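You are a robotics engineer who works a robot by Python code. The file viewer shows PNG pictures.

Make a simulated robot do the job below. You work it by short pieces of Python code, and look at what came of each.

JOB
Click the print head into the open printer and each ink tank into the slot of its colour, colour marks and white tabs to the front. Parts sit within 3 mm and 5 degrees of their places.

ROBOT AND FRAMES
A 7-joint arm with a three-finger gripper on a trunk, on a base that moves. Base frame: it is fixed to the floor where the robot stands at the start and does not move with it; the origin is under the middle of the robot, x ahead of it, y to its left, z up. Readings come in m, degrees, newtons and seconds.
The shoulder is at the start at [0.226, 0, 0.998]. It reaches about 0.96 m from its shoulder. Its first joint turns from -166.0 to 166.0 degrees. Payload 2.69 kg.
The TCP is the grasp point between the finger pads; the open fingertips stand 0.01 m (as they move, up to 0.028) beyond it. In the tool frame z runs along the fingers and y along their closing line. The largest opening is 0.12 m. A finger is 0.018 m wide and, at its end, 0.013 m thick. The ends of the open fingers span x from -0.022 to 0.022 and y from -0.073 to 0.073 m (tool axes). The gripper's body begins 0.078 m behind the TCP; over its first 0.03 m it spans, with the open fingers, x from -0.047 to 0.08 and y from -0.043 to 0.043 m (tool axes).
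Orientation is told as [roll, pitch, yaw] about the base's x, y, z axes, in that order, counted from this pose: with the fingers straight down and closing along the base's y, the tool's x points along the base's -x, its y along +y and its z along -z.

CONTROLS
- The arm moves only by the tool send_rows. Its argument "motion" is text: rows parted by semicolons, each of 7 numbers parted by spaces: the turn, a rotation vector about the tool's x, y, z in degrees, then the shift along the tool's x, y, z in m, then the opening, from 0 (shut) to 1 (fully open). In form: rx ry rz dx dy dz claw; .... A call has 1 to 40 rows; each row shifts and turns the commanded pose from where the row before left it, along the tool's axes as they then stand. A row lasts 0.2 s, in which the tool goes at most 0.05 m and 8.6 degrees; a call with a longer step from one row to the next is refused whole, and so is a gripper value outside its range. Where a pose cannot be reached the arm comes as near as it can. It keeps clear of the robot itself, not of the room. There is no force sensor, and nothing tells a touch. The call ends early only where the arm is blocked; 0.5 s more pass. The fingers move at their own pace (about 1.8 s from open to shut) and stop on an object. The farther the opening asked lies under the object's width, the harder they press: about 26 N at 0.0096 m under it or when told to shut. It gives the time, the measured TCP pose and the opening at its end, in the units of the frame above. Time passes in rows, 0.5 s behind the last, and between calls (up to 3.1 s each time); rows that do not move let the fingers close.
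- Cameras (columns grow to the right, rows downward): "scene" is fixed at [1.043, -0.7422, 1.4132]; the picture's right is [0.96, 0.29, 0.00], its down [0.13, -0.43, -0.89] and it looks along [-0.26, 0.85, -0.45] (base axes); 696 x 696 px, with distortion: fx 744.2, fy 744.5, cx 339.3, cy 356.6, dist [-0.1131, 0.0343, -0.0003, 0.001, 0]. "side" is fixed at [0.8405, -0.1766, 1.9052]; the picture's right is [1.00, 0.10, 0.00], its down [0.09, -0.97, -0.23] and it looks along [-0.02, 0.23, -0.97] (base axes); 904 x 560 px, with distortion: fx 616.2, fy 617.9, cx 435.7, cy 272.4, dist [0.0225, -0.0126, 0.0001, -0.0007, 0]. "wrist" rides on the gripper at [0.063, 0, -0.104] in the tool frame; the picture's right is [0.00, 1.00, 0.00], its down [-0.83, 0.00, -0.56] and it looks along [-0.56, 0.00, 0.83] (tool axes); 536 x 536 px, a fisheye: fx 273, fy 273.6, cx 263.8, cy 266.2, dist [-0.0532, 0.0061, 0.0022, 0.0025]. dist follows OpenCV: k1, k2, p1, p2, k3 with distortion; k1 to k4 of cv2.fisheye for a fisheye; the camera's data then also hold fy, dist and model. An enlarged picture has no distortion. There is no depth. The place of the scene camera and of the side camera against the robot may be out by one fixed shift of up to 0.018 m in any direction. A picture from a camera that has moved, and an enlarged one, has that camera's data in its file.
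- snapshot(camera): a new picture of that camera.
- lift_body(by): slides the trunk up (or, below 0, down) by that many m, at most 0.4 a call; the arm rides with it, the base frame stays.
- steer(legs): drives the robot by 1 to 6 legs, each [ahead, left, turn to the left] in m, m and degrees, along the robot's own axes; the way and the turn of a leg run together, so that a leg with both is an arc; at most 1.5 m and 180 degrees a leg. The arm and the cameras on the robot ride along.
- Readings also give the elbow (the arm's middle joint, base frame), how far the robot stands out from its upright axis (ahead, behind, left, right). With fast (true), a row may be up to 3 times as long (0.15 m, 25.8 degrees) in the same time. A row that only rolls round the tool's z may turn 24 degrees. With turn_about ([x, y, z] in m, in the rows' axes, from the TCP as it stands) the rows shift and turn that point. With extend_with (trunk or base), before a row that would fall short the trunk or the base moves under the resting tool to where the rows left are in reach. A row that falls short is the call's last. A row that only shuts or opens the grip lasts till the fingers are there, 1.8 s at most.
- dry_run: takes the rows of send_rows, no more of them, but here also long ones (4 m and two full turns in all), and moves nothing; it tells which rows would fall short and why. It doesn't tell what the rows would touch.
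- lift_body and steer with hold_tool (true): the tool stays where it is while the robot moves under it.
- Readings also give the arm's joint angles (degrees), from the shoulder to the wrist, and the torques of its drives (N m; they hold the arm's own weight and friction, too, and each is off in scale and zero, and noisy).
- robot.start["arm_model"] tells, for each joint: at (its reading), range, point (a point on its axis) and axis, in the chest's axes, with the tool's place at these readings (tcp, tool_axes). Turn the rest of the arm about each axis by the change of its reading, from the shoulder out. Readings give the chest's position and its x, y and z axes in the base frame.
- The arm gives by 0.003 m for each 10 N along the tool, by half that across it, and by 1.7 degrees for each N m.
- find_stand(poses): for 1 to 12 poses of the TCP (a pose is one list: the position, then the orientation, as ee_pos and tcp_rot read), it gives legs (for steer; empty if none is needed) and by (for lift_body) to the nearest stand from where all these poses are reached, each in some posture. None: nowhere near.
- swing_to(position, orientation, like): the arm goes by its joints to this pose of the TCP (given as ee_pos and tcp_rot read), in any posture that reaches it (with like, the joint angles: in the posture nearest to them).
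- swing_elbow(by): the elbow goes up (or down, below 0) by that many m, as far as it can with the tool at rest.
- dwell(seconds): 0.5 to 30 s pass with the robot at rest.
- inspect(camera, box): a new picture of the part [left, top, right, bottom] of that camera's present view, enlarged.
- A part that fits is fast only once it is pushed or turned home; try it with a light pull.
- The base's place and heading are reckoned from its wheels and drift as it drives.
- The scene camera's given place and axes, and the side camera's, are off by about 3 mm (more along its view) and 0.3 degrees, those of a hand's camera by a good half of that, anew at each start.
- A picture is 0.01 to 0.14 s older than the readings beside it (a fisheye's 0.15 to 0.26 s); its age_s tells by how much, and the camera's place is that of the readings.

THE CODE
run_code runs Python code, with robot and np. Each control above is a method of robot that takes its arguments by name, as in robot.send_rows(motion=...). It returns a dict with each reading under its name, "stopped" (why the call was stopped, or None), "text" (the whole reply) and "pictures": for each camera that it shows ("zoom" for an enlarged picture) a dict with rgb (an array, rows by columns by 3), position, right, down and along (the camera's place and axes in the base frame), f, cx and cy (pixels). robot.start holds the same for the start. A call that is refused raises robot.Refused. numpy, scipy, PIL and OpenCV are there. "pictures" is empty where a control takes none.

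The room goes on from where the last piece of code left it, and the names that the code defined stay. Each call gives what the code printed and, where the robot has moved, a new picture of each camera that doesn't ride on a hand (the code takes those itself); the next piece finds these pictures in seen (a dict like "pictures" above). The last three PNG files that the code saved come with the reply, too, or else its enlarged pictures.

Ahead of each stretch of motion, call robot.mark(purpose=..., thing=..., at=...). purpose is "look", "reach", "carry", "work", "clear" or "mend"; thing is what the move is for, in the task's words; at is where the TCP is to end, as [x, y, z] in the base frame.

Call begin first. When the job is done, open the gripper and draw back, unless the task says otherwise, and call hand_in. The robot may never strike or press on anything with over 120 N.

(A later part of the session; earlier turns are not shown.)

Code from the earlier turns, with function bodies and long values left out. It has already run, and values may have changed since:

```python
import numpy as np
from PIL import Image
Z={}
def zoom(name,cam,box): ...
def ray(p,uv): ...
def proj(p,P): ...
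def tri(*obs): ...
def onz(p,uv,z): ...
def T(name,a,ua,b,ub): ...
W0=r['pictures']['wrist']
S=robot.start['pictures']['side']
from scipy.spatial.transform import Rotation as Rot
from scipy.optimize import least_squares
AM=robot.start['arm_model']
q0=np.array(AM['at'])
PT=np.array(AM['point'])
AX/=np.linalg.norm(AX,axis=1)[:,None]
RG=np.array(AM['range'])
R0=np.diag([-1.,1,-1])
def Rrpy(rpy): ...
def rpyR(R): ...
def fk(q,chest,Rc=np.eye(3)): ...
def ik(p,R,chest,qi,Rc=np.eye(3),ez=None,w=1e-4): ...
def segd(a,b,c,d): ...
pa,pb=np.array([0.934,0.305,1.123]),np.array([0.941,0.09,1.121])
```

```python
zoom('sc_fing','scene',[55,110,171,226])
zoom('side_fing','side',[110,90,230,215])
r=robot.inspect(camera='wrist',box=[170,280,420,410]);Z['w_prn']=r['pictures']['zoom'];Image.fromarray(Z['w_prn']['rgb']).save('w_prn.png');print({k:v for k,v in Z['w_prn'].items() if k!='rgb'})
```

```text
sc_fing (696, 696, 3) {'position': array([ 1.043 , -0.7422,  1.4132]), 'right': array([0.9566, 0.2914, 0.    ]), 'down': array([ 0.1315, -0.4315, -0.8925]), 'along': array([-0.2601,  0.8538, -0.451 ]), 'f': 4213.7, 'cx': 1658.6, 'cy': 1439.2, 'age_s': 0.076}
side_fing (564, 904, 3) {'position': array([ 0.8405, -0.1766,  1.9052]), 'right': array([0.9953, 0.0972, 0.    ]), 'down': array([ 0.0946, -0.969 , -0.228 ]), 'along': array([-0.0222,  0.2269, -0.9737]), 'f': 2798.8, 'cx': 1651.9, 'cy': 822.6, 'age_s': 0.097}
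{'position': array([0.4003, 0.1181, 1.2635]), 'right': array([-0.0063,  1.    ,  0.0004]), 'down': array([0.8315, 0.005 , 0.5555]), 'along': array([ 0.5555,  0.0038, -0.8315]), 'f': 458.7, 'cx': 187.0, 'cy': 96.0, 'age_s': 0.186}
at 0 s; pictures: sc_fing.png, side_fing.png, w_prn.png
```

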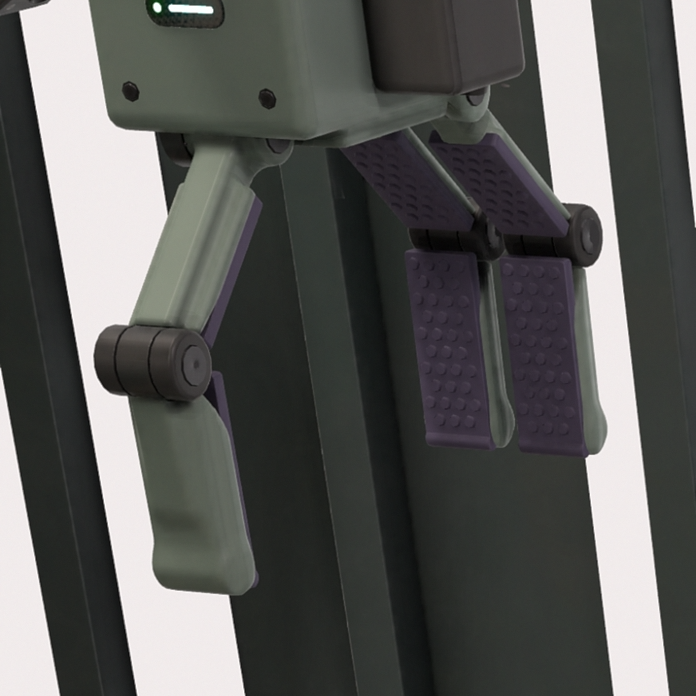

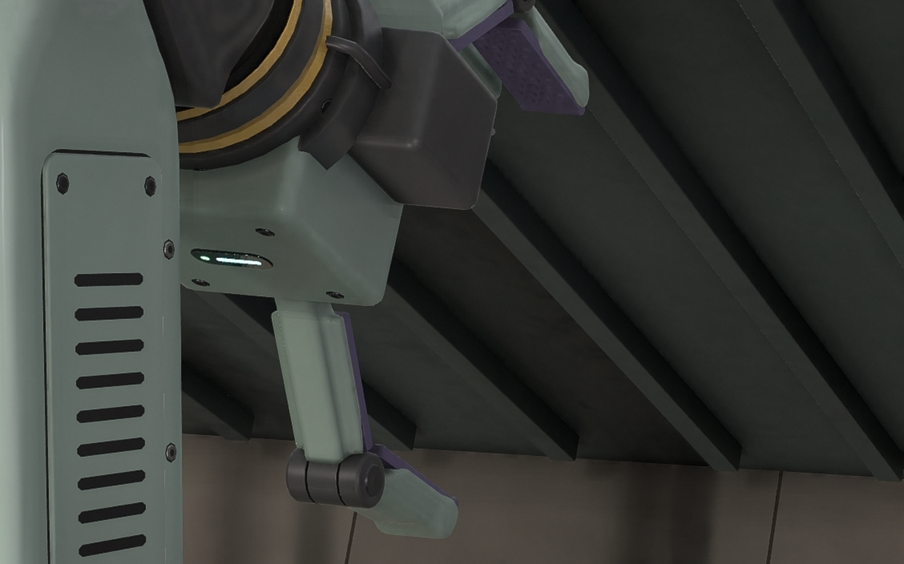

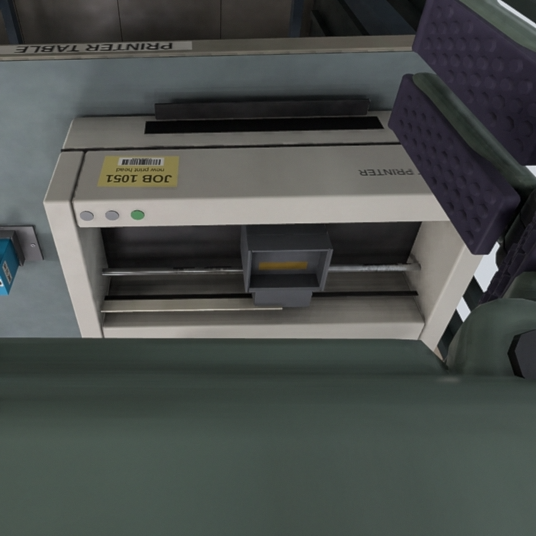

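```python
tcp0=np.array(robot.start['ee_pos'])
for n,a,b in [('screw bl',(200,282),(130,91)),('screw br',(335,294),(267,98)),('led',(205,258),(157,7)),('knuckle',(372,481),(197,364)),('pad tip +x',(584,114),(585,456)),('pad tip -x',(523,110),(520,451))]:
    X=T(n,'side_fing',a,'sc_fing',b);print('    rel',X-tcp0)
for n,a,b in [('fa s1',(243,253),(240,67)),('fa s2',(304,254),(272,144)),('fa s3',(317,298),(261,181)),('fa s4',(318,440),(208,241))]:
    X=T(n,'side_grip',a,'sc_rob',b)
    _,_,pts,axs=fk(q0,np.array(robot.start['chest position']))
    u=axs[4];v=axs[5];w=np.cross(u,v);print('    in forearm',(X-pts[5])@np.array([u,v,w]).T)
for n,a,b,w in [('green',(245,388),(127,329),(137.5,214.5)),('g1',(242,415),(115,345),(112,215)),('g2',(240,442),(102,362),(87,215))]:
    X,_=tri((Z['side_prn'],a),(Z['sc_prn'],b));print(X,onz(Z['w_prn'],w,X[2])-X,onz(Z['w_prn'],w,X[2]-0.01)-X)
```

```text
screw bl [0.4501 0.0739 1.2601] [4.2, 4.2]
    rel [-0.0137 -0.0432  0.1011]
screw br [0.4843 0.074  1.2604] [4.1, 4.1]
    rel [ 0.0205 -0.0431  0.1014]
led [0.4608 0.0731 1.2782] [4.2, 4.2]
    rel [-0.003  -0.044   0.1192]
knuckle [0.4778 0.0431 1.2096] [3.4, 3.4]
    rel [ 0.014  -0.074   0.0506]
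pad tip +x [0.4901 0.1759 1.1598] [4.0, 4.0]
    rel [0.0263 0.0588 0.0008]
pad tip -x [0.4723 0.1754 1.1599] [4.0, 4.0]
    rel [0.0085 0.0583 0.0009]
fa s1 [0.4938 0.0427 1.3865] [4.1, 4.1]
    in forearm [-0.0695 -0.0315  0.0249]
fa s2 [0.4937 0.0563 1.358 ] [4.0, 4.0]
    in forearm [-0.0693 -0.0313 -0.0066]
fa s3 [0.4924 0.0477 1.3447] [4.3, 4.3]
    in forearm [-0.0828 -0.0301 -0.015 ]
fa s4 [0.4919 0.0078 1.3258] [4.0, 4.0]
    in forearm [-0.1269 -0.0301 -0.0152]
[0.7108 0.0747 0.9991] [-0.0142  0.0039  0.    ] [-0.003   0.0024 -0.01  ]
[0.7115 0.053  0.9987] [-0.0137  0.0041  0.    ] [-0.0025  0.0018 -0.01  ]
[0.7123 0.0315 0.9982] [-0.0138  0.0045  0.    ] [-0.0026  0.0014 -0.01  ]
at 0 s; pictures: none, as the robot has not moved
```

```python
OFF=np.array([0.004,-0.001,0.0105])
def edge(a,b,n=30): return np.linspace(np.array(a)-OFF,np.array(b)-OFF,n)
OBS=np.vstack([edge([0.9435,0.3025,1.123],[0.9508,0.0959,1.1208]),edge([0.9508,0.0959,1.1208],[0.952,0.0959,1.0]),
  edge([0.962,0.083,1.0903],[0.954,0.315,1.0903]),edge([0.962,0.083,1.0903],[0.962,0.083,1.0]),edge([0.953,0.083,1.0903],[0.953,0.083,1.0]),
  edge([0.9704,0.3966,1.0],[0.9855,0.0,1.0]),edge([0.6976,-0.005,1.0],[0.9855,0.0,1.0]),edge([0.6976,-0.005,1.0],[0.6857,0.385,1.0])])
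def clr(a,b):
    d=b-a;s=np.clip((OBS-a)@d/(d@d),0,1);return np.min(np.linalg.norm(OBS-(a+s[:,None]*d),axis=1))
for bx,by in [(0.28,-0.15),(0.28,-0.05),(0.28,0.03),(0.30,-0.05)]:
  for cz in (1.0355,1.0):
    ch=np.array([0.126+bx,by,cz]);out=[]
    q=np.array([11,124,-120,75,-48,76,-143.])
    for ez in (1.3,1.2,1.16,1.12,1.08,1.04):
        q,e=ik(np.array([1.071,0.225,0.912]),Rrpy([0,0,12]),ch,q,ez=ez,w=1e-5)
        _,_,pts,_=fk(q,ch);out.append('%.3f:%.3f(q2 %d q7 %d)'%(pts[3][2],clr(pts[3],pts[5]),q[1],q[6]))
    print(bx,by,cz,*out)
```

```text
0.28 -0.15 1.0355 1.189:0.056(q2 119 q7 -147) 1.189:0.056(q2 119 q7 -147) 1.160:0.044(q2 113 q7 -139) 1.120:0.029(q2 104 q7 -135) 1.080:0.019(q2 96 q7 -134) 1.040:0.010(q2 88 q7 -136)
0.28 -0.15 1.0 1.161:0.043(q2 121 q7 -148) 1.161:0.043(q2 121 q7 -148) 1.160:0.043(q2 120 q7 -147) 1.120:0.024(q2 111 q7 -139) 1.080:0.014(q2 102 q7 -136) 1.040:0.009(q2 94 q7 -136)
0.28 -0.05 1.0355 1.218:0.069(q2 123 q7 -143) 1.200:0.063(q2 119 q7 -140) 1.160:0.047(q2 111 q7 -135) 1.120:0.034(q2 103 q7 -132) 1.080:0.027(q2 96 q7 -131) 1.040:0.014(q2 88 q7 -132)
0.28 -0.05 1.0 1.185:0.055(q2 123 q7 -143) 1.185:0.055(q2 123 q7 -143) 1.160:0.044(q2 118 q7 -139) 1.120:0.030(q2 110 q7 -135) 1.080:0.023(q2 102 q7 -133) 1.040:0.013(q2 94 q7 -132)
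0.28 0.03 1.0355 1.222:0.070(q2 123 q7 -144) 1.200:0.062(q2 119 q7 -141) 1.160:0.045(q2 111 q7 -137) 1.120:0.029(q2 103 q7 -134) 1.080:0.021(q2 96 q7 -133) 1.040:0.011(q2 88 q7 -133)
0.28 0.03 1.0 1.189:0.056(q2 123 q7 -144) 1.189:0.056(q2 123 q7 -144) 1.160:0.043(q2 117 q7 -140) 1.120:0.026(q2 109 q7 -137) 1.080:0.017(q2 102 q7 -135) 1.040:0.011(q2 94 q7 -134)
0.3 -0.05 1.0355 1.221:0.073(q2 123 q7 -139) 1.200:0.065(q2 119 q7 -135) 1.160:0.052(q2 111 q7 -131) 1.120:0.043(q2 103 q7 -129) 1.080:0.038(q2 96 q7 -128) 1.040:0.024(q2 88 q7 -128)
0.3 -0.05 1.0 1.188:0.058(q2 123 q7 -138) 1.188:0.058(q2 123 q7 -138) 1.160:0.048(q2 118 q7 -134) 1.120:0.038(q2 109 q7 -131) 1.080:0.035(q2 102 q7 -129) 1.040:0.022(q2 94 q7 -128)
at 0 s; pictures: none, as the robot has not moved
```

```python
robot.mark(purpose='reach',thing='print head',at=[1.071,0.225,0.912])
r=robot.lift_body(by=0.038);print(r['text'])
r=robot.steer(legs=[[0.288,-0.04,0]]);print(r['text'])
LAST=r
def wz(name,box):
    r=robot.inspect(camera='wrist',box=box);p=r['pictures']['zoom'];Z[name]=p;Image.fromarray(p['rgb']).save(name+'.png');print(name,{k:v for k,v in p.items() if k!='rgb'});return p
def wsnap(name):
    r=robot.snapshot(camera='wrist');p=r['pictures']['wrist'];Z[name]=p
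    Image.fromarray(p['rgb']).resize((1072,1072),Image.LANCZOS).save(name+'.png');return p
wsnap('w1')
```

```text
t: 1.0
ee_pos: [0.4635, 0.1177, 1.1959]
tcp_rot: [0.1, 0.1, 0.0]
gripper_width: 0.1201
joint angles: [47.4, 123.0, -40.9, 108.4, -37.4, 115.4, -90.8]
joint torques: [-0.48, 9.66, 5.66, -5.62, 0.12, 0.02, 0.12]
elbow: [0.4388, -0.1955, 1.2523]
trunk travel left (down, up): [-0.613, 0.0]
robot x, y, heading: [0.0026, -0.0012, 0.3]
stands out: [0.522, 0.306, 0.306, 0.306]
chest position: [0.1257, 0.0005, 1.0327]
chest axes: [[1.0, 0.0, -0.0002], [0.0, 1.0, 0.0], [0.0002, 0.0, 1.0]]
t: 3.3
ee_pos: [0.7545, 0.0753, 1.1962]
tcp_rot: [0.1, 0.1, -0.1]
gripper_width: 0.1201
joint angles: [47.4, 123.0, -40.8, 108.4, -37.4, 115.5, -90.8]
joint torques: [-0.35, 9.01, 5.38, -5.54, 0.07, -0.02, 0.17]
elbow: [0.7266, -0.2405, 1.2503]
trunk travel left (down, up): [-0.61, 0.003]
robot x, y, heading: [0.2909, -0.0411, 0.1]
stands out: [0.522, 0.306, 0.306, 0.306]
chest position: [0.4169, -0.0408, 1.0329]
chest axes: [[1.0, -0.0015, -0.0002], [0.0015, 1.0, 0.0], [0.0002, 0.0, 1.0]]
at 3 s; pictures: scene, side, w1.png
```

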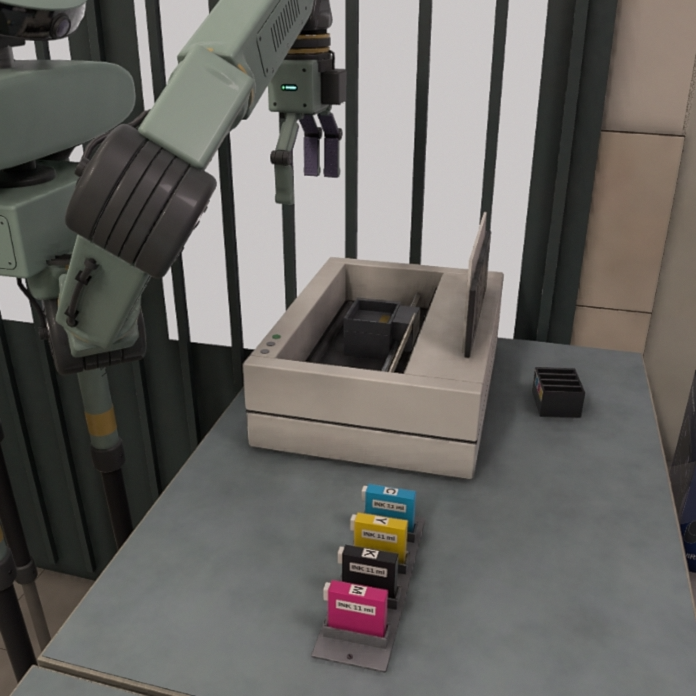

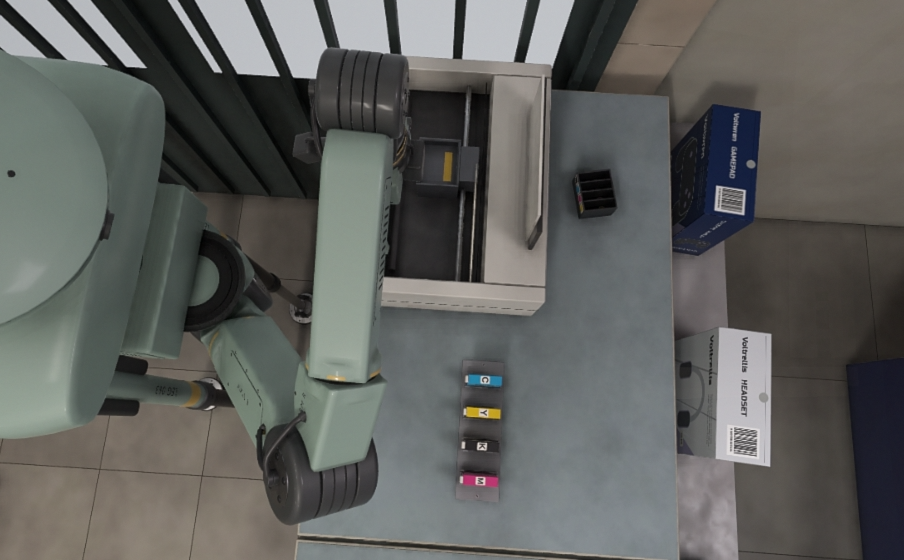

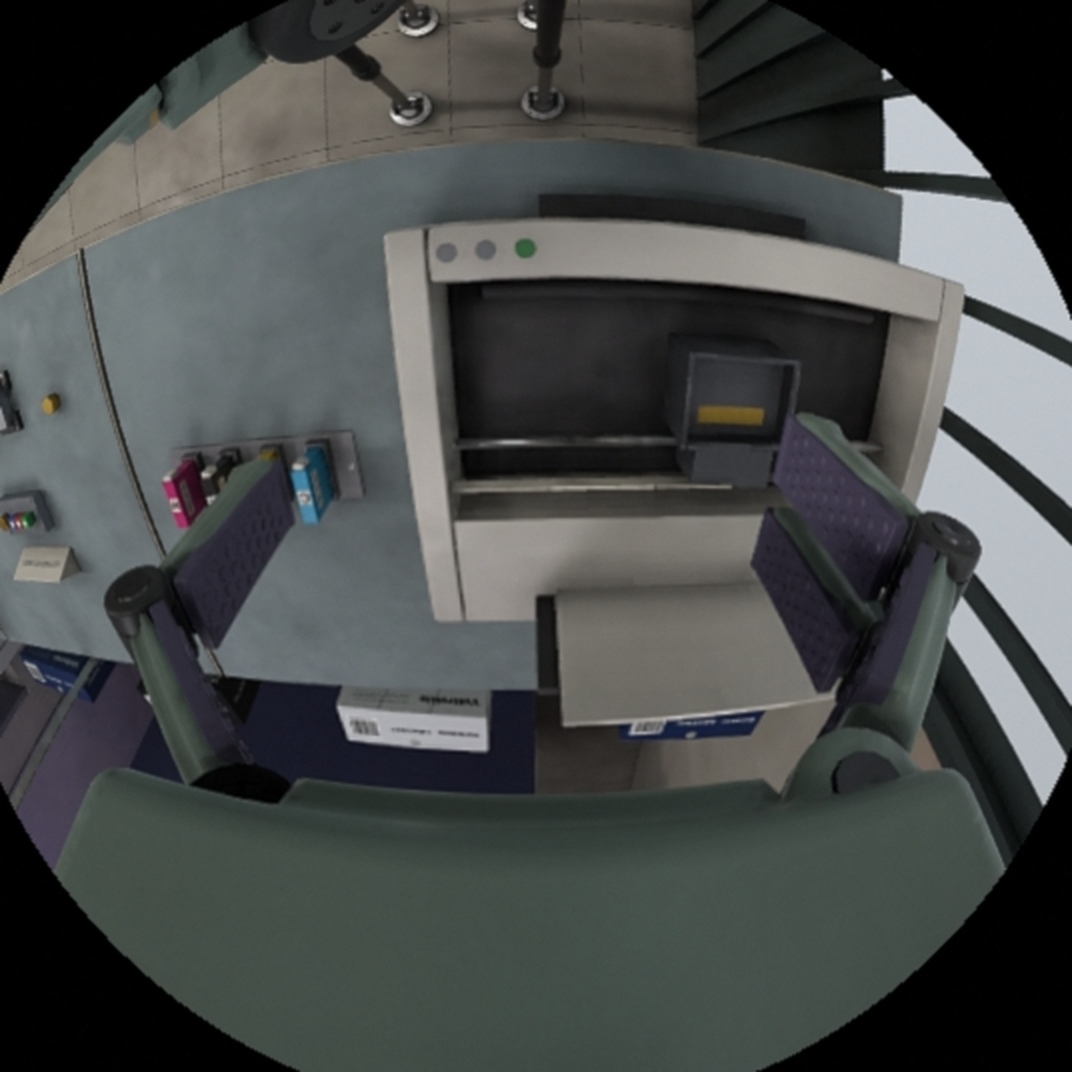

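```python
P1=np.array(LAST['ee_pos']);RP1=LAST['tcp_rot']
wz('w1_car',[320,150,420,250])
wz('w1_btn',[190,90,290,190])
zoom('sc1_grip','scene',[235,50,395,210])
```

```text
w1_car {'position': array([0.6899, 0.0747, 1.3005]), 'right': array([-0.0045,  1.    , -0.0003]), 'down': array([0.831 , 0.0039, 0.5563]), 'along': array([ 0.5563,  0.0023, -0.831 ]), 'f': 1048.3, 'cx': -219.8, 'cy': 579.8, 'age_s': 0.201}
w1_btn {'position': array([0.6899, 0.0747, 1.3005]), 'right': array([-0.0045,  1.    , -0.0003]), 'down': array([0.831 , 0.0039, 0.5563]), 'along': array([ 0.5563,  0.0023, -0.831 ]), 'f': 1041.2, 'cx': 383.1, 'cy': 835.6, 'age_s': 0.201}
sc1_grip (696, 696, 3) {'position': array([ 1.043 , -0.7422,  1.4132]), 'right': array([0.9566, 0.2914, 0.    ]), 'down': array([ 0.1315, -0.4315, -0.8925]), 'along': array([-0.2601,  0.8538, -0.451 ]), 'f': 3122.9, 'cx': 452.9, 'cy': 1313.4, 'age_s': 0.09}
at 3 s; pictures: w1_car.png, w1_btn.png, sc1_grip.png
```

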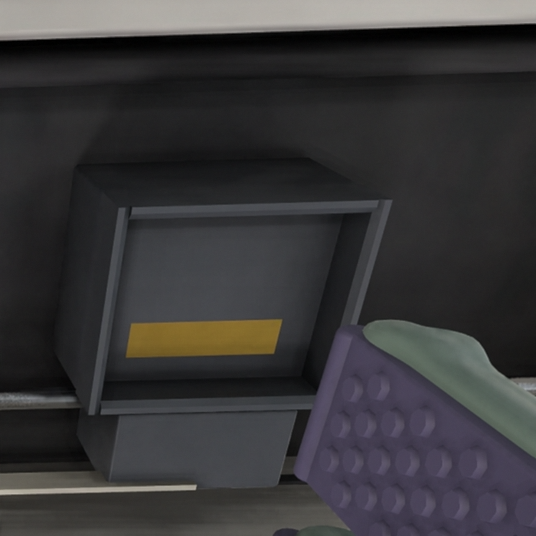

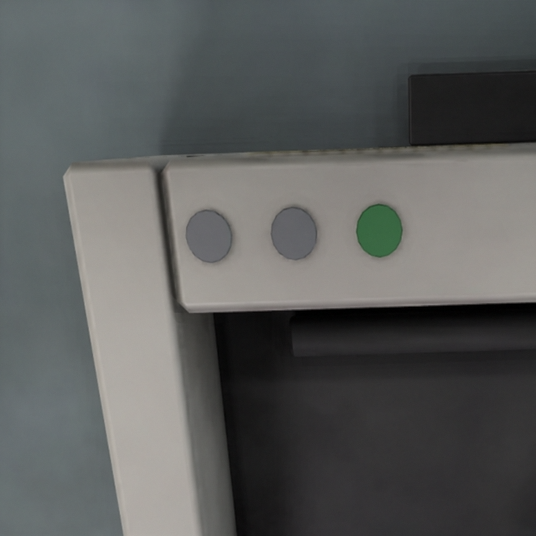

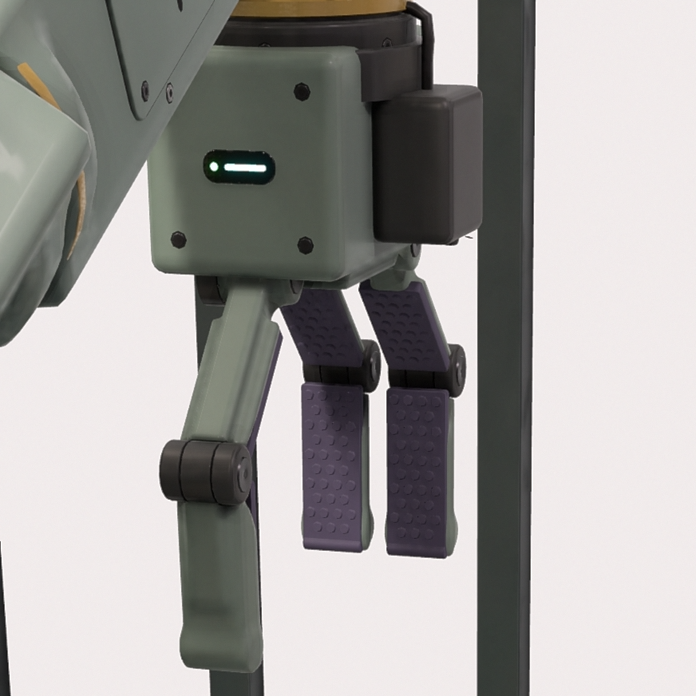

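```python
# bundle adjustment: world = arm readings at the present stand
POSE={'p0':(tcp0,Rrpy(robot.start['tcp_rot']),0),'p1':(P1,Rrpy(RP1),1)}
VIEW={}  # name -> (camera, pose key)
for n in Z:
    VIEW[n]=('side' if n.startswith('side') else 'scene' if n.startswith('sc') else 'wrist','p1' if (n.startswith('w1') or n.startswith('sc1')) else 'p0')
OB=[]  # point, view, uv, sigma
def ob(pt,**kw):
    for v,uv in kw.items(): OB.append((pt,v,np.array(uv[:2],float),uv[2] if len(uv)>2 else 1.2))
ob('green',side_prn=(245,388),sc_prn=(127,329),w_prn=(137.5,214.5),w1_btn=(379.5,230.5))
ob('g1',side_prn=(242,415),sc_prn=(115,345),w_prn=(112,215),w1_btn=(294,233.5))
ob('g2',side_prn=(240,442),sc_prn=(102,362),w_prn=(87,215),w1_btn=(209,236))
ob('car_ff',side_car=(286,101),sc_car=(221,137),w1_car=(392,200))
ob('car_fb',side_car=(532,116),sc_car=(484,161))
ob('car_nf',side_car=(264,376,2),sc_car=(141,262),w1_car=(118,207))
ob('car_nb',side_car=(516,390,2),sc_car=(420,291),w1_car=(89,414))
ob('gold_ff',side_car=(438,191),sc_car=(372,241),w1_car=(282,319),w_prn=(307,262))
ob('gold_fb',side_car=(481,193),sc_car=(420,245),w1_car=(275,354),w_prn=(306,269))
ob('gold_nf',side_car=(426,361),w1_car=(131,323),w_prn=(259,262))
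ob('gold_nb',side_car=(470,363),w1_car=(126,357),w_prn=(259,269))
for n,a,b in [('h_ff',(338,140),(208,193)),('h_fb',(546,118),(444,201)),('h_nb',(594,358),(507,342)),('h_nf',(382,380),(254,335)),('hb_nf',(350,432),(236,483)),('hb_nb',(553,409),(483,491)),('hb_ff',(307,196),(190,340))]:
    ob(n,side_head=a,sc_head=b)
for n,a,b in [('M_ff',(374,441),(205,358)),('M_fb',(497,449),(388,391)),('M_nb',(495,483),(383,426)),('M_nf',(372,475),(195,393)),
 ('K_ff',(382,320),(249,241)),('K_fb',(502,328),(421,270)),('K_nb',(500,360),(416,300)),('K_nf',(380,353),(240,271)),
 ('Y_ff',(387,201),(290,138)),('Y_fb',(507,208),(451,163)),('Y_nb',(505,242),(447,190)),('Y_nf',(386,235),(280,165)),
 ('C_ff',(394,86),(324,45)),('C_fb',(512,94),(478,68)),('C_nb',(510,125),(474,93)),('C_nf',(393,119),(316,69)),
 ('pl_nf',(346,524),(141,609)),('pl_nb',(499,534),(383,661))]:
    ob(n,side_tanks=a,sc_tanks=b)
ob('paper_f',side_prn=(585,68),sc_prn=(594,52));ob('paper_n',side_prn=(578,342),sc_prn=(559,161))
ob('t_sbl',side_fing=(200,282),sc_fing=(130,91),sc1_grip=(178,240))
ob('t_sbr',side_fing=(335,294),sc_fing=(267,98),sc1_grip=(306,245))
ob('t_led',side_fing=(205,258),sc_fing=(157,7),sc1_grip=(214,166.5))
ob('t_str',side_fing=(264,232),sc1_grip=(302,91))
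ob('t_pad1',side_fing=(584,114,2),sc_fing=(585,456,2),sc1_grip=(446,557,2))
ob('t_pad2',side_fing=(523,110,2),sc_fing=(520,451,2),sc1_grip=(386,554,2))
ob('t_pad3',sc_fing=(493,448,2),sc1_grip=(361,552,2))
ob('t_pad4',sc_fing=(427,445,2),sc1_grip=(303,548,2))
PRI={'t_pad1':([-0.022,0.06,0.01],0.0007),'t_pad2':([-0.004,0.06,0.01],0.0007),'t_pad3':([0.004,0.06,0.01],0.0007),'t_pad4':([0.022,0.06,0.01],0.0007)}
WP=np.array([0.063,0,-0.104])
def corr(p,dt,dr):
    Q=Rot.from_rotvec(dr).as_matrix();q=dict(p);q['position']=p['position']+dt
    for k in('right','down','along'):q[k]=Q@p[k]
    return q
SOL={}
def stand(par,st):
    if st==1:return np.eye(3),np.zeros(3)
    o=par['odo'];return Rot.from_rotvec([0,0,o[3]]).as_matrix(),o[:3]
def toolpose(par,k):
    p,R,st=POSE[k];Q,t=stand(par,st);e=par.get('pose_'+k,np.zeros(6))
    return Q@(p+e[:3])+t,Q@Rot.from_rotvec(e[3:]).as_matrix()@R
def cam(par,v):
    c,k=VIEW[v];p=Z[v]
    if c!='wrist':return corr(p,par[c][:3]+par['shift'],par[c][3:])
    tp,R=toolpose(par,k);e=par['wrist'];Q=R@Rot.from_rotvec(e[3:]).as_matrix();q=dict(p)
    s,c_=0.5559,0.8312
    q['position']=tp+R@(WP+e[:3]);q['right']=Q@[0,1,0];q['down']=Q@[-c_,0,-s];q['along']=Q@[-s,0,c_]
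    return q
def BA(show=True):
    global SOL
    pts=sorted({o[0] for o in OB});blocks={'shift':3,'scene':6,'side':6,'wrist':6,'odo':4}
    sig={'shift':[.01]*3,'scene':[.003]*3+[.005]*3,'side':[.003]*3+[.005]*3,'wrist':[.0018]*3+[.003]*3,'odo':[.005,.005,.0005,.008]}
    for k in POSE:blocks['pose_'+k]=6;sig['pose_'+k]=[.0005]*3+[.002]*3
    for n in pts:blocks[n]=3
    x0=[];sl={};i=0
    for b,n in blocks.items():
        sl[b]=slice(i,i+n);i+=n
        if b in SOL:x0+=list(SOL[b])
        elif b in pts:
            oo=[o for o in OB if o[0]==b]
            if b in PRI:x0+=list(PRI[b][0])
            elif b.startswith('t_'):x0+=[0,-0.04,-0.1]
            else:x0+=list(tri(*[(Z[o[1]],o[2]) for o in oo])[0])
        else:x0+=[0]*n
    def f(x):
        par={b:x[s] for b,s in sl.items()};cs={v:cam(par,v) for v in {o[1] for o in OB}};tps={k:toolpose(par,k) for k in POSE};e=[]
        for n,v,uv,s in OB:
            X=par[n]
            if n.startswith('t_'):tp,R=tps[VIEW[v][1]];X=tp+R@X
            e+=list((proj(cs[v],X)[0]-uv)/s)
        for b,s in sig.items():e+=list(par[b]/np.array(s))
        for b,(m,s) in PRI.items():
            if b in par:e+=list((par[b]-m)/s)
        return np.array(e)
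    s=least_squares(f,np.array(x0),loss='soft_l1',f_scale=2,x_scale=0.001)
    SOL={b:s.x[q] for b,q in sl.items()}
    res=f(s.x)[:2*len(OB)].reshape(-1,2)
    if show:
        for b in sig:print(b,SOL[b]*1000)
        print('rms',res.std(),[(OB[i][0],OB[i][1],np.round(res[i],1)) for i in range(len(OB)) if np.abs(res[i]).max()>2.2])
def quad(pre):
    Q=np.array([SOL[pre+'_'+k] for k in('ff','fb','nb','nf')]);ex=(Q[1]-Q[0]+Q[2]-Q[3])/2;ey=(Q[0]-Q[3]+Q[1]-Q[2])/2
    print(pre,Q.mean(0),'size',round(np.linalg.norm(ex),4),round(np.linalg.norm(ey),4),'yaw',round(np.degrees(np.arctan2(ex[1],ex[0])),2),round(np.degrees(np.arctan2(-ey[0],ey[1])),2))
    return Q.mean(0)
BA()
for p in('car','gold','h','C','Y','K','M'):quad(p)
for n in SOL:
    if n[:2] in('t_','hb','pl','pa','gr'):print(n,SOL[n])
```

```text
shift [-0.8877 -5.1005 -5.6948]
scene [-0.292   0.7014 -2.8514 -2.4596  0.9282 -6.3738]
side [ 0.212  -1.1627  2.2205  2.2635  0.525   1.1323]
wrist [ 0.0153  0.3693  1.6508  2.3926  0.0332 -1.6864]
odo [ 2.7349 -0.5569 -0.0789 -0.1261]
pose_p0 [ 0.0264 -0.0056 -0.0789  0.1611 -0.5962  0.0828]
pose_p1 [-0.0242  0.0179  0.0927 -1.1128  0.4494  0.6333]
rms 0.36819250173573187 []
car [0.8049 0.2177 0.9764] size 0.0671 0.0805 yaw 1.8 1.75
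gold [0.8199 0.2179 0.9586] size 0.012 0.0498 yaw 2.94 1.87
h [1.0785 0.2259 0.8997] size 0.0582 0.07 yaw 11.78 12.46
C [ 0.9112 -0.1163  0.9173] size 0.0526 0.014 yaw 2.36 3.78
Y [ 0.9127 -0.1664  0.917 ] size 0.0526 0.0145 yaw 2.38 3.83
K [ 0.9142 -0.2167  0.9171] size 0.0525 0.0134 yaw 2.34 4.11
M [ 0.9158 -0.267   0.9168] size 0.053 0.0137 yaw 2.2 4.92
green [0.7106 0.0742 0.9869]
hb_ff [1.043  0.2545 0.8576]
hb_nb [1.1148 0.1965 0.8593]
hb_nf [1.058  0.1842 0.859 ]
paper_f [0.9458 0.306  1.109 ]
paper_n [0.9524 0.0953 1.1083]
pl_nb [ 0.9514 -0.3     0.8592]
pl_nf [ 0.8824 -0.3025  0.8595]
t_led [ 0.0072 -0.0439 -0.11  ]
t_pad1 [-0.0221  0.0601  0.0098]
t_pad2 [-0.0039  0.0598  0.01  ]
t_pad3 [0.0039 0.0602 0.0099]
t_pad4 [0.0221 0.0599 0.0101]
t_sbl [ 0.0179 -0.0431 -0.0919]
t_sbr [-0.0165 -0.043  -0.092 ]
t_str [-0.0164 -0.0433 -0.1284]
at 3 s; pictures: none, as the robot has not moved
```

```python
from scipy.interpolate import PchipInterpolator, CubicSpline
CMD={'p':P1.copy(),'R':Rrpy([0.1,0.1,-0.1]),'g':1.0}
def plan(wps,v=0.04,vend=0.008,acc=0.012,start=None):
    """wps: (pos, rpy or None, opening m or None); smooth path, eased speed (m per row)"""
    c=start or CMD
    P=[c['p']];E=[rpyR(c['R'])];G=[c['g']]
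    for w in wps:
        P.append(np.array(w[0],float));E.append(np.array(w[1],float) if len(w)>1 and w[1] is not None else None);G.append(w[2]/0.12 if len(w)>2 and w[2] is not None else None)
    P=np.array(P);s=np.r_[0,np.cumsum(np.maximum(np.linalg.norm(np.diff(P,axis=0),axis=1),1e-6))]
    def chan(L):
        ii=[i for i,x in enumerate(L) if x is not None];ss=list(s[ii]);xx=[L[i] for i in ii]
        if ii[-1]!=len(L)-1:ss.append(s[-1]);xx.append(xx[-1])
        return PchipInterpolator(ss,np.array(xx))
    fp=PchipInterpolator(s,P);fe=chan(E);fg=chan(G)
    u=np.linspace(0,s[-1],800);a=np.r_[0,np.cumsum(np.linalg.norm(np.diff(fp(u),axis=0),axis=1))];L=a[-1]
    vv=np.minimum(v,np.minimum(np.sqrt(vend**2+2*acc*a),np.sqrt((vend*.6)**2+2*acc*.6*(L-a))))
    tt=np.r_[0,np.cumsum(np.diff(a)/((vv[1:]+vv[:-1])/2))];n=max(1,int(np.ceil(tt[-1])))
    us=np.interp(np.linspace(0,tt[-1],n+1)[1:],tt,u)
    return [(fp(x),Rrpy(fe(x)),float(np.clip(fg(x),0,1))) for x in us]
def rows(poses):
    p,R=CMD['p'],CMD['R'];out=[]
    for q,Q,g in poses:
        out.append(' '.join('%.4f'%x for x in np.degrees(Rot.from_matrix(R.T@Q).as_rotvec()))+' '+' '.join('%.6f'%x for x in R.T@(q-p))+' %.4f'%g);p,R=q,Q
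    return '; '.join(out)
def hold(n,g=None,at=None):
    p,R,g0=at if at is not None else (CMD['p'],CMD['R'],CMD['g'])
    return [(p.copy(),R.copy(),g0 if g is None else g/0.12)]*n
LOG=[]
def go(poses):
    global LAST
    r=robot.send_rows(motion=rows(poses));LAST=r
    CMD['p'],CMD['R'],CMD['g']=poses[-1][0].copy(),poses[-1][1].copy(),poses[-1][2]
    LOG.append((CMD['p'].copy(),r))
    print('rows',len(poses),'stopped',r['stopped'],'t',r['t'],'pos',r['ee_pos'],'rot',r['tcp_rot'],'w',r['gripper_width'],'err mm',(np.array(r['ee_pos'])-CMD['p'])*1000)
    print(' q',r['joint angles'],'tau',r['joint torques'],'elbow',r['elbow'],'chest',r['chest position'])
    if r['stopped']:print(r['text'])
    return r
def dry(poses): print(len(poses),robot.dry_run(motion=rows(poses))['text'])
pl=plan([([0.86,0.125,1.185],),([0.96,0.175,1.17],),([1.045,0.213,1.14],[0,0,10]),([1.076,0.225,1.07],[0,0,12.1],0.096),([1.0785,0.2259,0.99],[0,0,12.1],0.096)])
for p,R,g in pl:print(p,rpyR(R),round(g,2))
dry(pl)
```

```text
[0.7665 0.0808 1.1952] [0.0928 0.0928 0.3466] 0.99
[0.7886 0.091  1.1931] [0.0801 0.0801 1.1579] 0.97
[0.8203 0.106  1.1897] [0.063 0.063 2.308] 0.94
[0.8549 0.1225 1.1856] [0.0464 0.0464 3.5382] 0.91
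[0.8892 0.1395 1.1814] [0.032  0.032  4.7383] 0.88
[0.9232 0.1569 1.1767] [0.0201 0.0201 5.9114] 0.86
[0.9574 0.1737 1.1706] [0.0107 0.0107 7.0712] 0.84
[0.9916 0.1896 1.1627] [0.0045 0.0045 8.1422] 0.83
[1.0252 0.2046 1.1516] [0.0009 0.0009 9.1932] 0.82
[1.0539 0.2165 1.1298] [ 0.      0.     10.5311] 0.81
[1.0706 0.223  1.0958] [ 0.      0.     11.7322] 0.8
[1.0765 0.2252 1.0619] [ 0.   0.  12.1] 0.8
[1.0777 0.2256 1.0339] [ 0.   0.  12.1] 0.8
[1.0783 0.2258 1.0126] [ 0.   0.  12.1] 0.8
[1.0785 0.2259 0.998 ] [ 0.   0.  12.1] 0.8
[1.0785 0.2259 0.99  ] [ 0.   0.  12.1] 0.8
16 every row is in reach
at 3 s; pictures: scene, side
```

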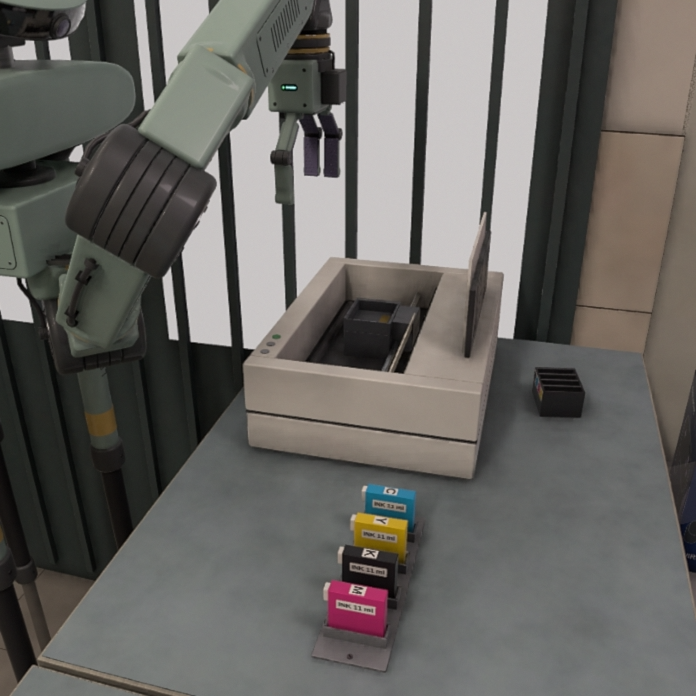

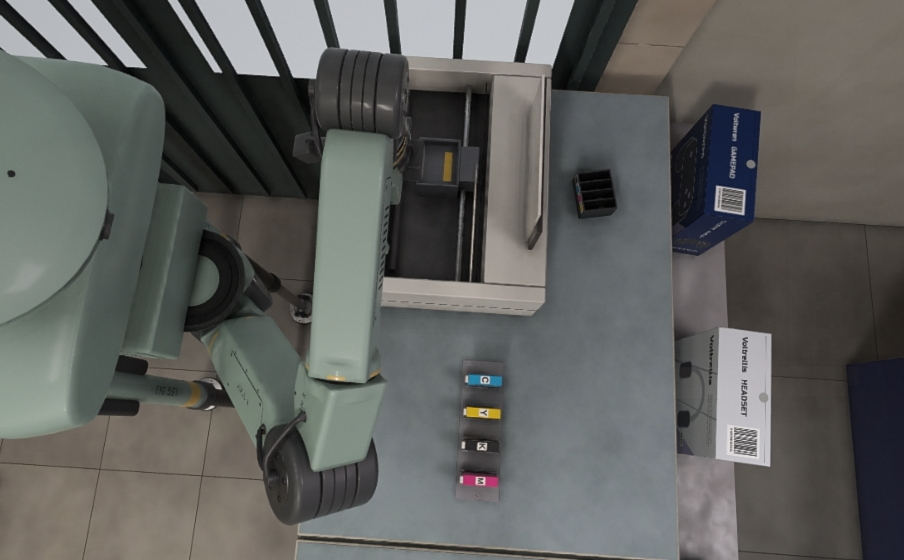

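```python
pl=plan([([0.86,0.125,1.185],),([0.96,0.175,1.17],),([1.045,0.213,1.14],[0,0,10]),([1.076,0.225,1.07],[0,0,12.1],0.096),([1.0785,0.2259,1.02],[0,0,12.1],0.096)])
go(pl)
def armclr():
    _,_,pts,_=fk(np.array(LAST['joint angles']),np.array(LAST['chest position']),np.array(LAST['chest axes']).T);print('forearm axis clearance',round(clr(pts[3],pts[5]),4))
armclr()
wsnap('w2')
```

```text
rows 15 stopped None t 6.8 pos [1.0796, 0.2245, 1.022] rot [-0.1, 0.0, 12.3] w 0.096 err mm [ 1.1 -1.4  2. ]
 q [6.0, 109.1, -83.5, 59.2, -76.6, 105.1, -136.2] tau [0.26, 22.46, 8.1, -1.31, 0.13, -0.07, 0.19] elbow [0.8582, -0.0434, 1.1561] chest [0.4155, -0.0413, 1.0338]
forearm axis clearance 0.0915
at 7 s; pictures: scene, side, w2.png
```

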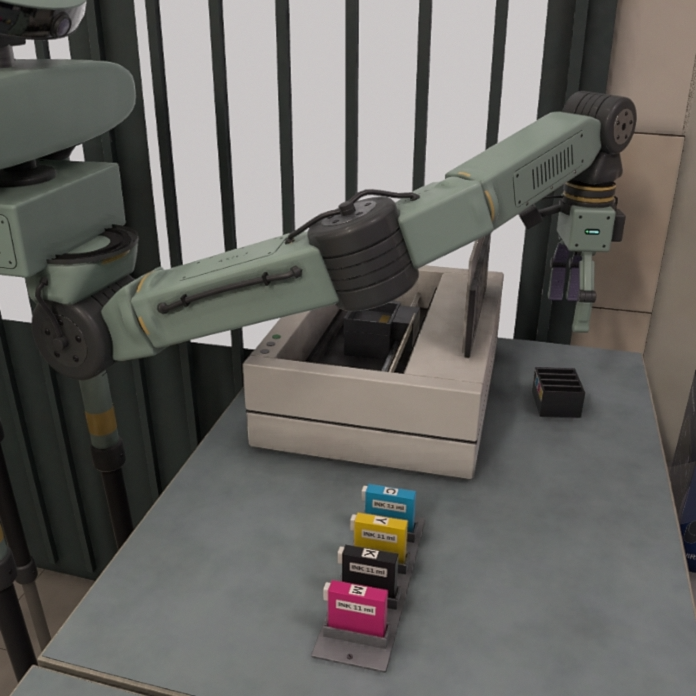

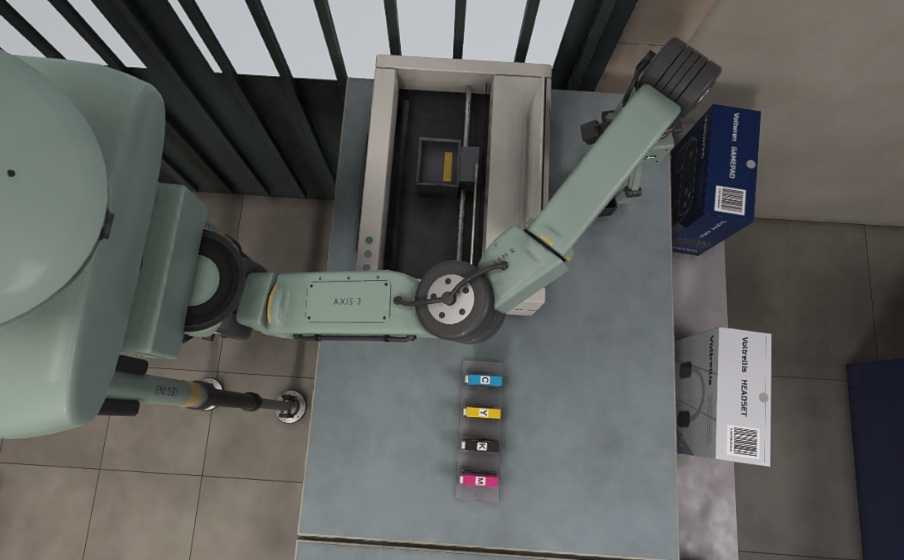

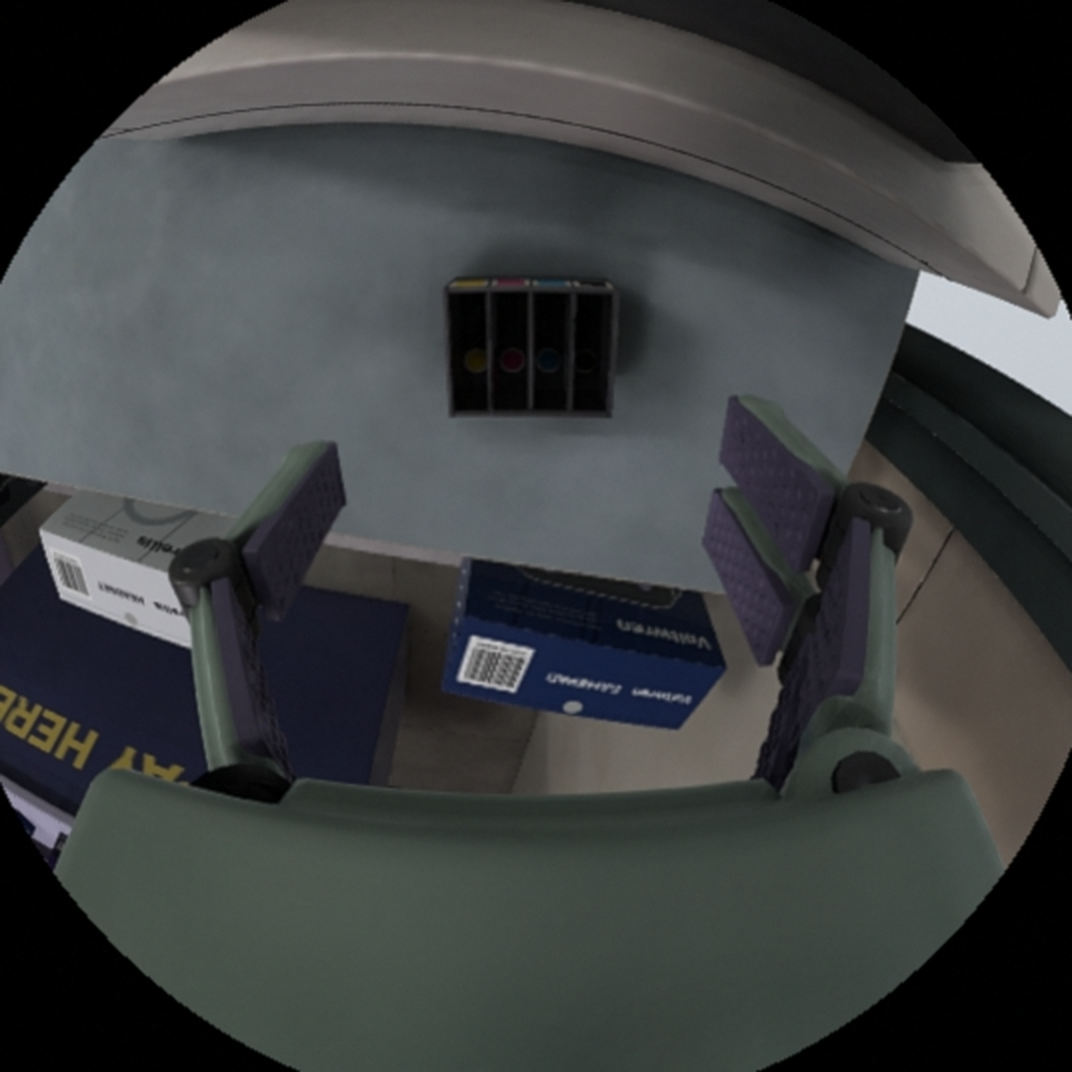

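```python
def reg(k,*names):
    POSE[k]=(np.array(LAST['ee_pos']),Rrpy(LAST['tcp_rot']),1)
    for n in names:VIEW[n]=('side' if n.startswith('side') else 'scene' if n.startswith('sc') else 'wrist',k)
wz('w2_head',[215,125,315,225])
zoom('sc2_grip','scene',[505,185,665,345])
zoom('sc2_arm','scene',[380,70,650,340])
reg('p2','w2_head','sc2_grip','sc2_arm')
```

```text
w2_head {'position': array([1.0177, 0.2114, 1.1258]), 'right': array([-0.2171,  0.9761, -0.003 ]), 'down': array([0.8107, 0.182 , 0.5564]), 'along': array([ 0.5437,  0.1183, -0.8309]), 'f': 1234.0, 'cx': 261.7, 'cy': 723.3, 'age_s': 0.202}
sc2_grip (696, 696, 3) {'position': array([ 1.043 , -0.7422,  1.4132]), 'right': array([0.9566, 0.2914, 0.    ]), 'down': array([ 0.1315, -0.4315, -0.8925]), 'along': array([-0.2601,  0.8538, -0.451 ]), 'f': 3090.7, 'cx': -691.8, 'cy': 737.6, 'age_s': 0.091}
sc2_arm (696, 696, 3) {'position': array([ 1.043 , -0.7422,  1.4132]), 'right': array([0.9566, 0.2914, 0.    ]), 'down': array([ 0.1315, -0.4315, -0.8925]), 'along': array([-0.2601,  0.8538, -0.451 ]), 'f': 1845.6, 'cx': -101.0, 'cy': 736.0, 'age_s': 0.091}
at 7 s; pictures: w2_head.png, sc2_grip.png, sc2_arm.png
```

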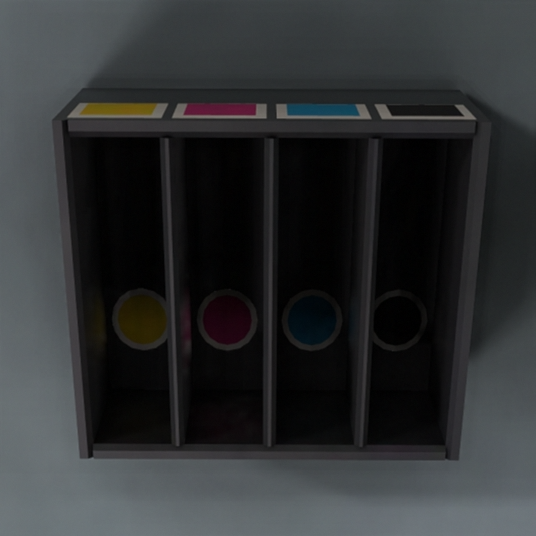

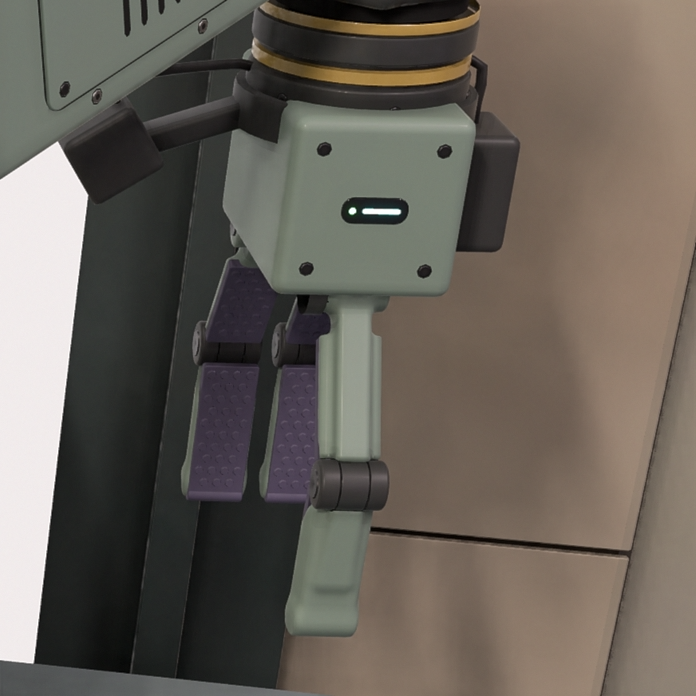

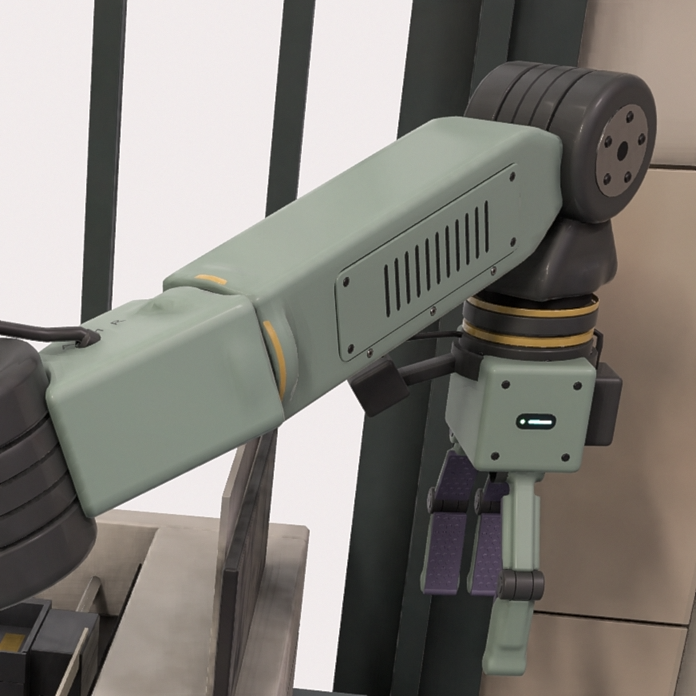

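```python
ob('h_nf',w2_head=(52,121));ob('h_ff',w2_head=(491,121));ob('h_fb',w2_head=(459,460));ob('h_nb',w2_head=(80,458))
ob('hb_nf',w2_head=(82,89,2));ob('hb_ff',w2_head=(460,89,2))
ob('t_sbl',sc2_grip=(306,269));ob('t_sbr',sc2_grip=(424,271));ob('t_led',sc2_grip=(352.5,211));ob('t_str',sc2_grip=(444.5,151.5))
BA()
for p in('car','gold','h','C','Y','K','M'):quad(p)
for n in('hb_nf','hb_ff','paper_n'):print(n,SOL[n])
tp,R=toolpose(SOL,'p2')
c=cam(SOL,'sc2_grip')
def onplane(c,uv,p0,n):
    o,d=ray(c,uv);return o+d*((p0-o)@n)/(d@n)
for uv in[(187,499),(243,499)]:print('pad tip',R.T@(onplane(c,uv,tp+R@[0,0.048,0],R[:,1])-tp))
_,_,pts,axs=fk(np.array(LAST['joint angles']),np.array(LAST['chest position']),np.array(LAST['chest axes']).T)
u=axs[4];v=axs[5];w=np.cross(u,v);print(u,v,w,pts[3],pts[5])
c=cam(SOL,'sc2_arm')
for uv in[(512,177),(513,242),(493,271),(346,282),(351,348),(290,415),(400,350),(520,275)]:print(uv,np.array([u,v,w])@(onplane(c,uv,pts[5]-0.031*v,v)-pts[5]))
c=cam(SOL,'w2_head');hc=quad('h');Rh=Rot.from_euler('z',12.1,degrees=True).as_matrix()
for uv in[(166,138),(177,444),(271,138),(269,445),(376,139),(361,446),(66,130),(478,130),(271,136),(271,120),(269,446),(269,459)]:print(uv,Rh.T@(onz(c,uv,hc[2])-hc)*1000)
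for uv in[(142,319),(227,320),(312,320),(397,320)]:print(uv,Rh.T@(onz(c,uv,hc[2]-0.037)-hc)*1000)
```

```text
shift [-0.9866 -1.0012 -8.1079]
scene [-0.9314  2.3942 -1.4557 -3.0814  1.7415 -5.2004]
side [ 0.8398 -2.5076  0.744   0.9683  1.5702  2.2946]
wrist [-0.0534  0.2054  3.6164  1.8553 -1.555  -1.7323]
odo [ 4.3538 -1.6108  0.0744  0.847 ]
pose_p0 [ 0.0399 -0.0159  0.0744  0.4926 -1.2772  0.2463]
pose_p1 [-0.2137  0.0053  0.0275 -0.034   0.705   0.8463]
pose_p2 [ 0.1741  0.0131 -0.0832 -0.9914 -0.6032 -0.356 ]
rms 0.4555372117029344 [('h_nf', 'side_head', array([0.1, 2.8]))]
car [0.8042 0.2168 0.9778] size 0.0666 0.0799 yaw 1.93 1.77
gold [0.8191 0.217  0.9599] size 0.012 0.0494 yaw 3.03 1.92
h [1.076  0.2248 0.9016] size 0.0578 0.071 yaw 12.24 12.23
C [ 0.9102 -0.1151  0.9192] size 0.0522 0.0139 yaw 2.42 3.85
Y [ 0.9117 -0.1649  0.919 ] size 0.0522 0.0144 yaw 2.44 3.9
K [ 0.9133 -0.215   0.9192] size 0.0522 0.0134 yaw 2.4 4.18
M [ 0.915  -0.2649  0.9189] size 0.0526 0.0136 yaw 2.26 5.0
hb_nf [1.0557 0.1836 0.8609]
hb_ff [1.0406 0.2537 0.8593]
paper_n [0.9511 0.0955 1.1087]
pad tip [0.0227 0.048  0.0186]
pad tip [0.0042 0.048  0.018 ]
[0.5399 0.8008 0.2594] [-0.8288  0.5596 -0.0024] [-0.1471 -0.2137  0.9658] [ 0.8562 -0.0425  1.1553] [1.0778 0.2248 1.2567]
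(512, 177) [-0.0761 -0.031   0.0167]
(513, 242) [-0.0759 -0.031  -0.014 ]
(493, 271) [-0.091  -0.031  -0.0215]
(346, 282) [-0.1906 -0.031   0.0165]
(351, 348) [-0.1903 -0.031  -0.0138]
(290, 415) [-0.2314 -0.031  -0.0258]
(400, 350) [-0.1583 -0.031  -0.0296]
(520, 275) [-0.0709 -0.031  -0.0322]
h [1.076  0.2248 0.9016] size 0.0578 0.071 yaw 12.24 12.23
(166, 138) [-26.2336 -17.3173   0.    ]
(177, 444) [ 26.07   -17.2664   0.    ]
(271, 138) [-26.3291  -0.1536   0.    ]
(269, 445) [26.1507 -0.0521  0.    ]
(376, 139) [-26.2754  17.006    0.    ]
(361, 446) [26.2313 17.1659  0.    ]
(66, 130) [-27.3342 -33.5758   0.    ]
(478, 130) [-27.7061  33.5248   0.    ]
(271, 136) [-26.6274  -0.1563   0.    ]
(271, 120) [-28.9963  -0.1778   0.    ]
(269, 446) [26.3465 -0.0505  0.    ]
(269, 459) [28.9093 -0.0295  0.    ]
(142, 319) [ 13.4662 -26.3493 -37.    ]
(227, 320) [ 13.5614  -8.8132 -37.    ]
(312, 320) [ 13.4528   8.7218 -37.    ]
(397, 320) [ 13.3442  26.2456 -37.    ]
at 7 s; pictures: none, as the robot has not moved
```

```python
r=robot.swing_elbow(by=0.08);LAST=r;print(r['text']);armclr()
```

```text
t: 7.8
ee_pos: [1.0798, 0.2246, 1.0224]
tcp_rot: [-0.2, -0.1, 12.2]
gripper_width: 0.0966
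joint angles: [4.5, 122.4, -107.8, 59.1, -53.8, 93.1, -141.9]
joint torques: [0.42, 20.71, 6.79, -4.69, 0.06, -0.07, 0.16]
elbow: [0.8259, -0.0361, 1.2167]
out of reach, approached as far as the arm can: row 1
trunk travel left (down, up): [-0.61, 0.003]
robot x, y, heading: [0.2914, -0.0412, 0.1]
stands out: [0.839, 0.306, 0.339, 0.306]
chest position: [0.4161, -0.0419, 1.0332]
chest axes: [[1.0, -0.0015, 0.0002], [0.0015, 1.0, -0.0001], [-0.0002, 0.0001, 1.0]]
forearm axis clearance 0.1258
at 8 s; pictures: scene, side
```

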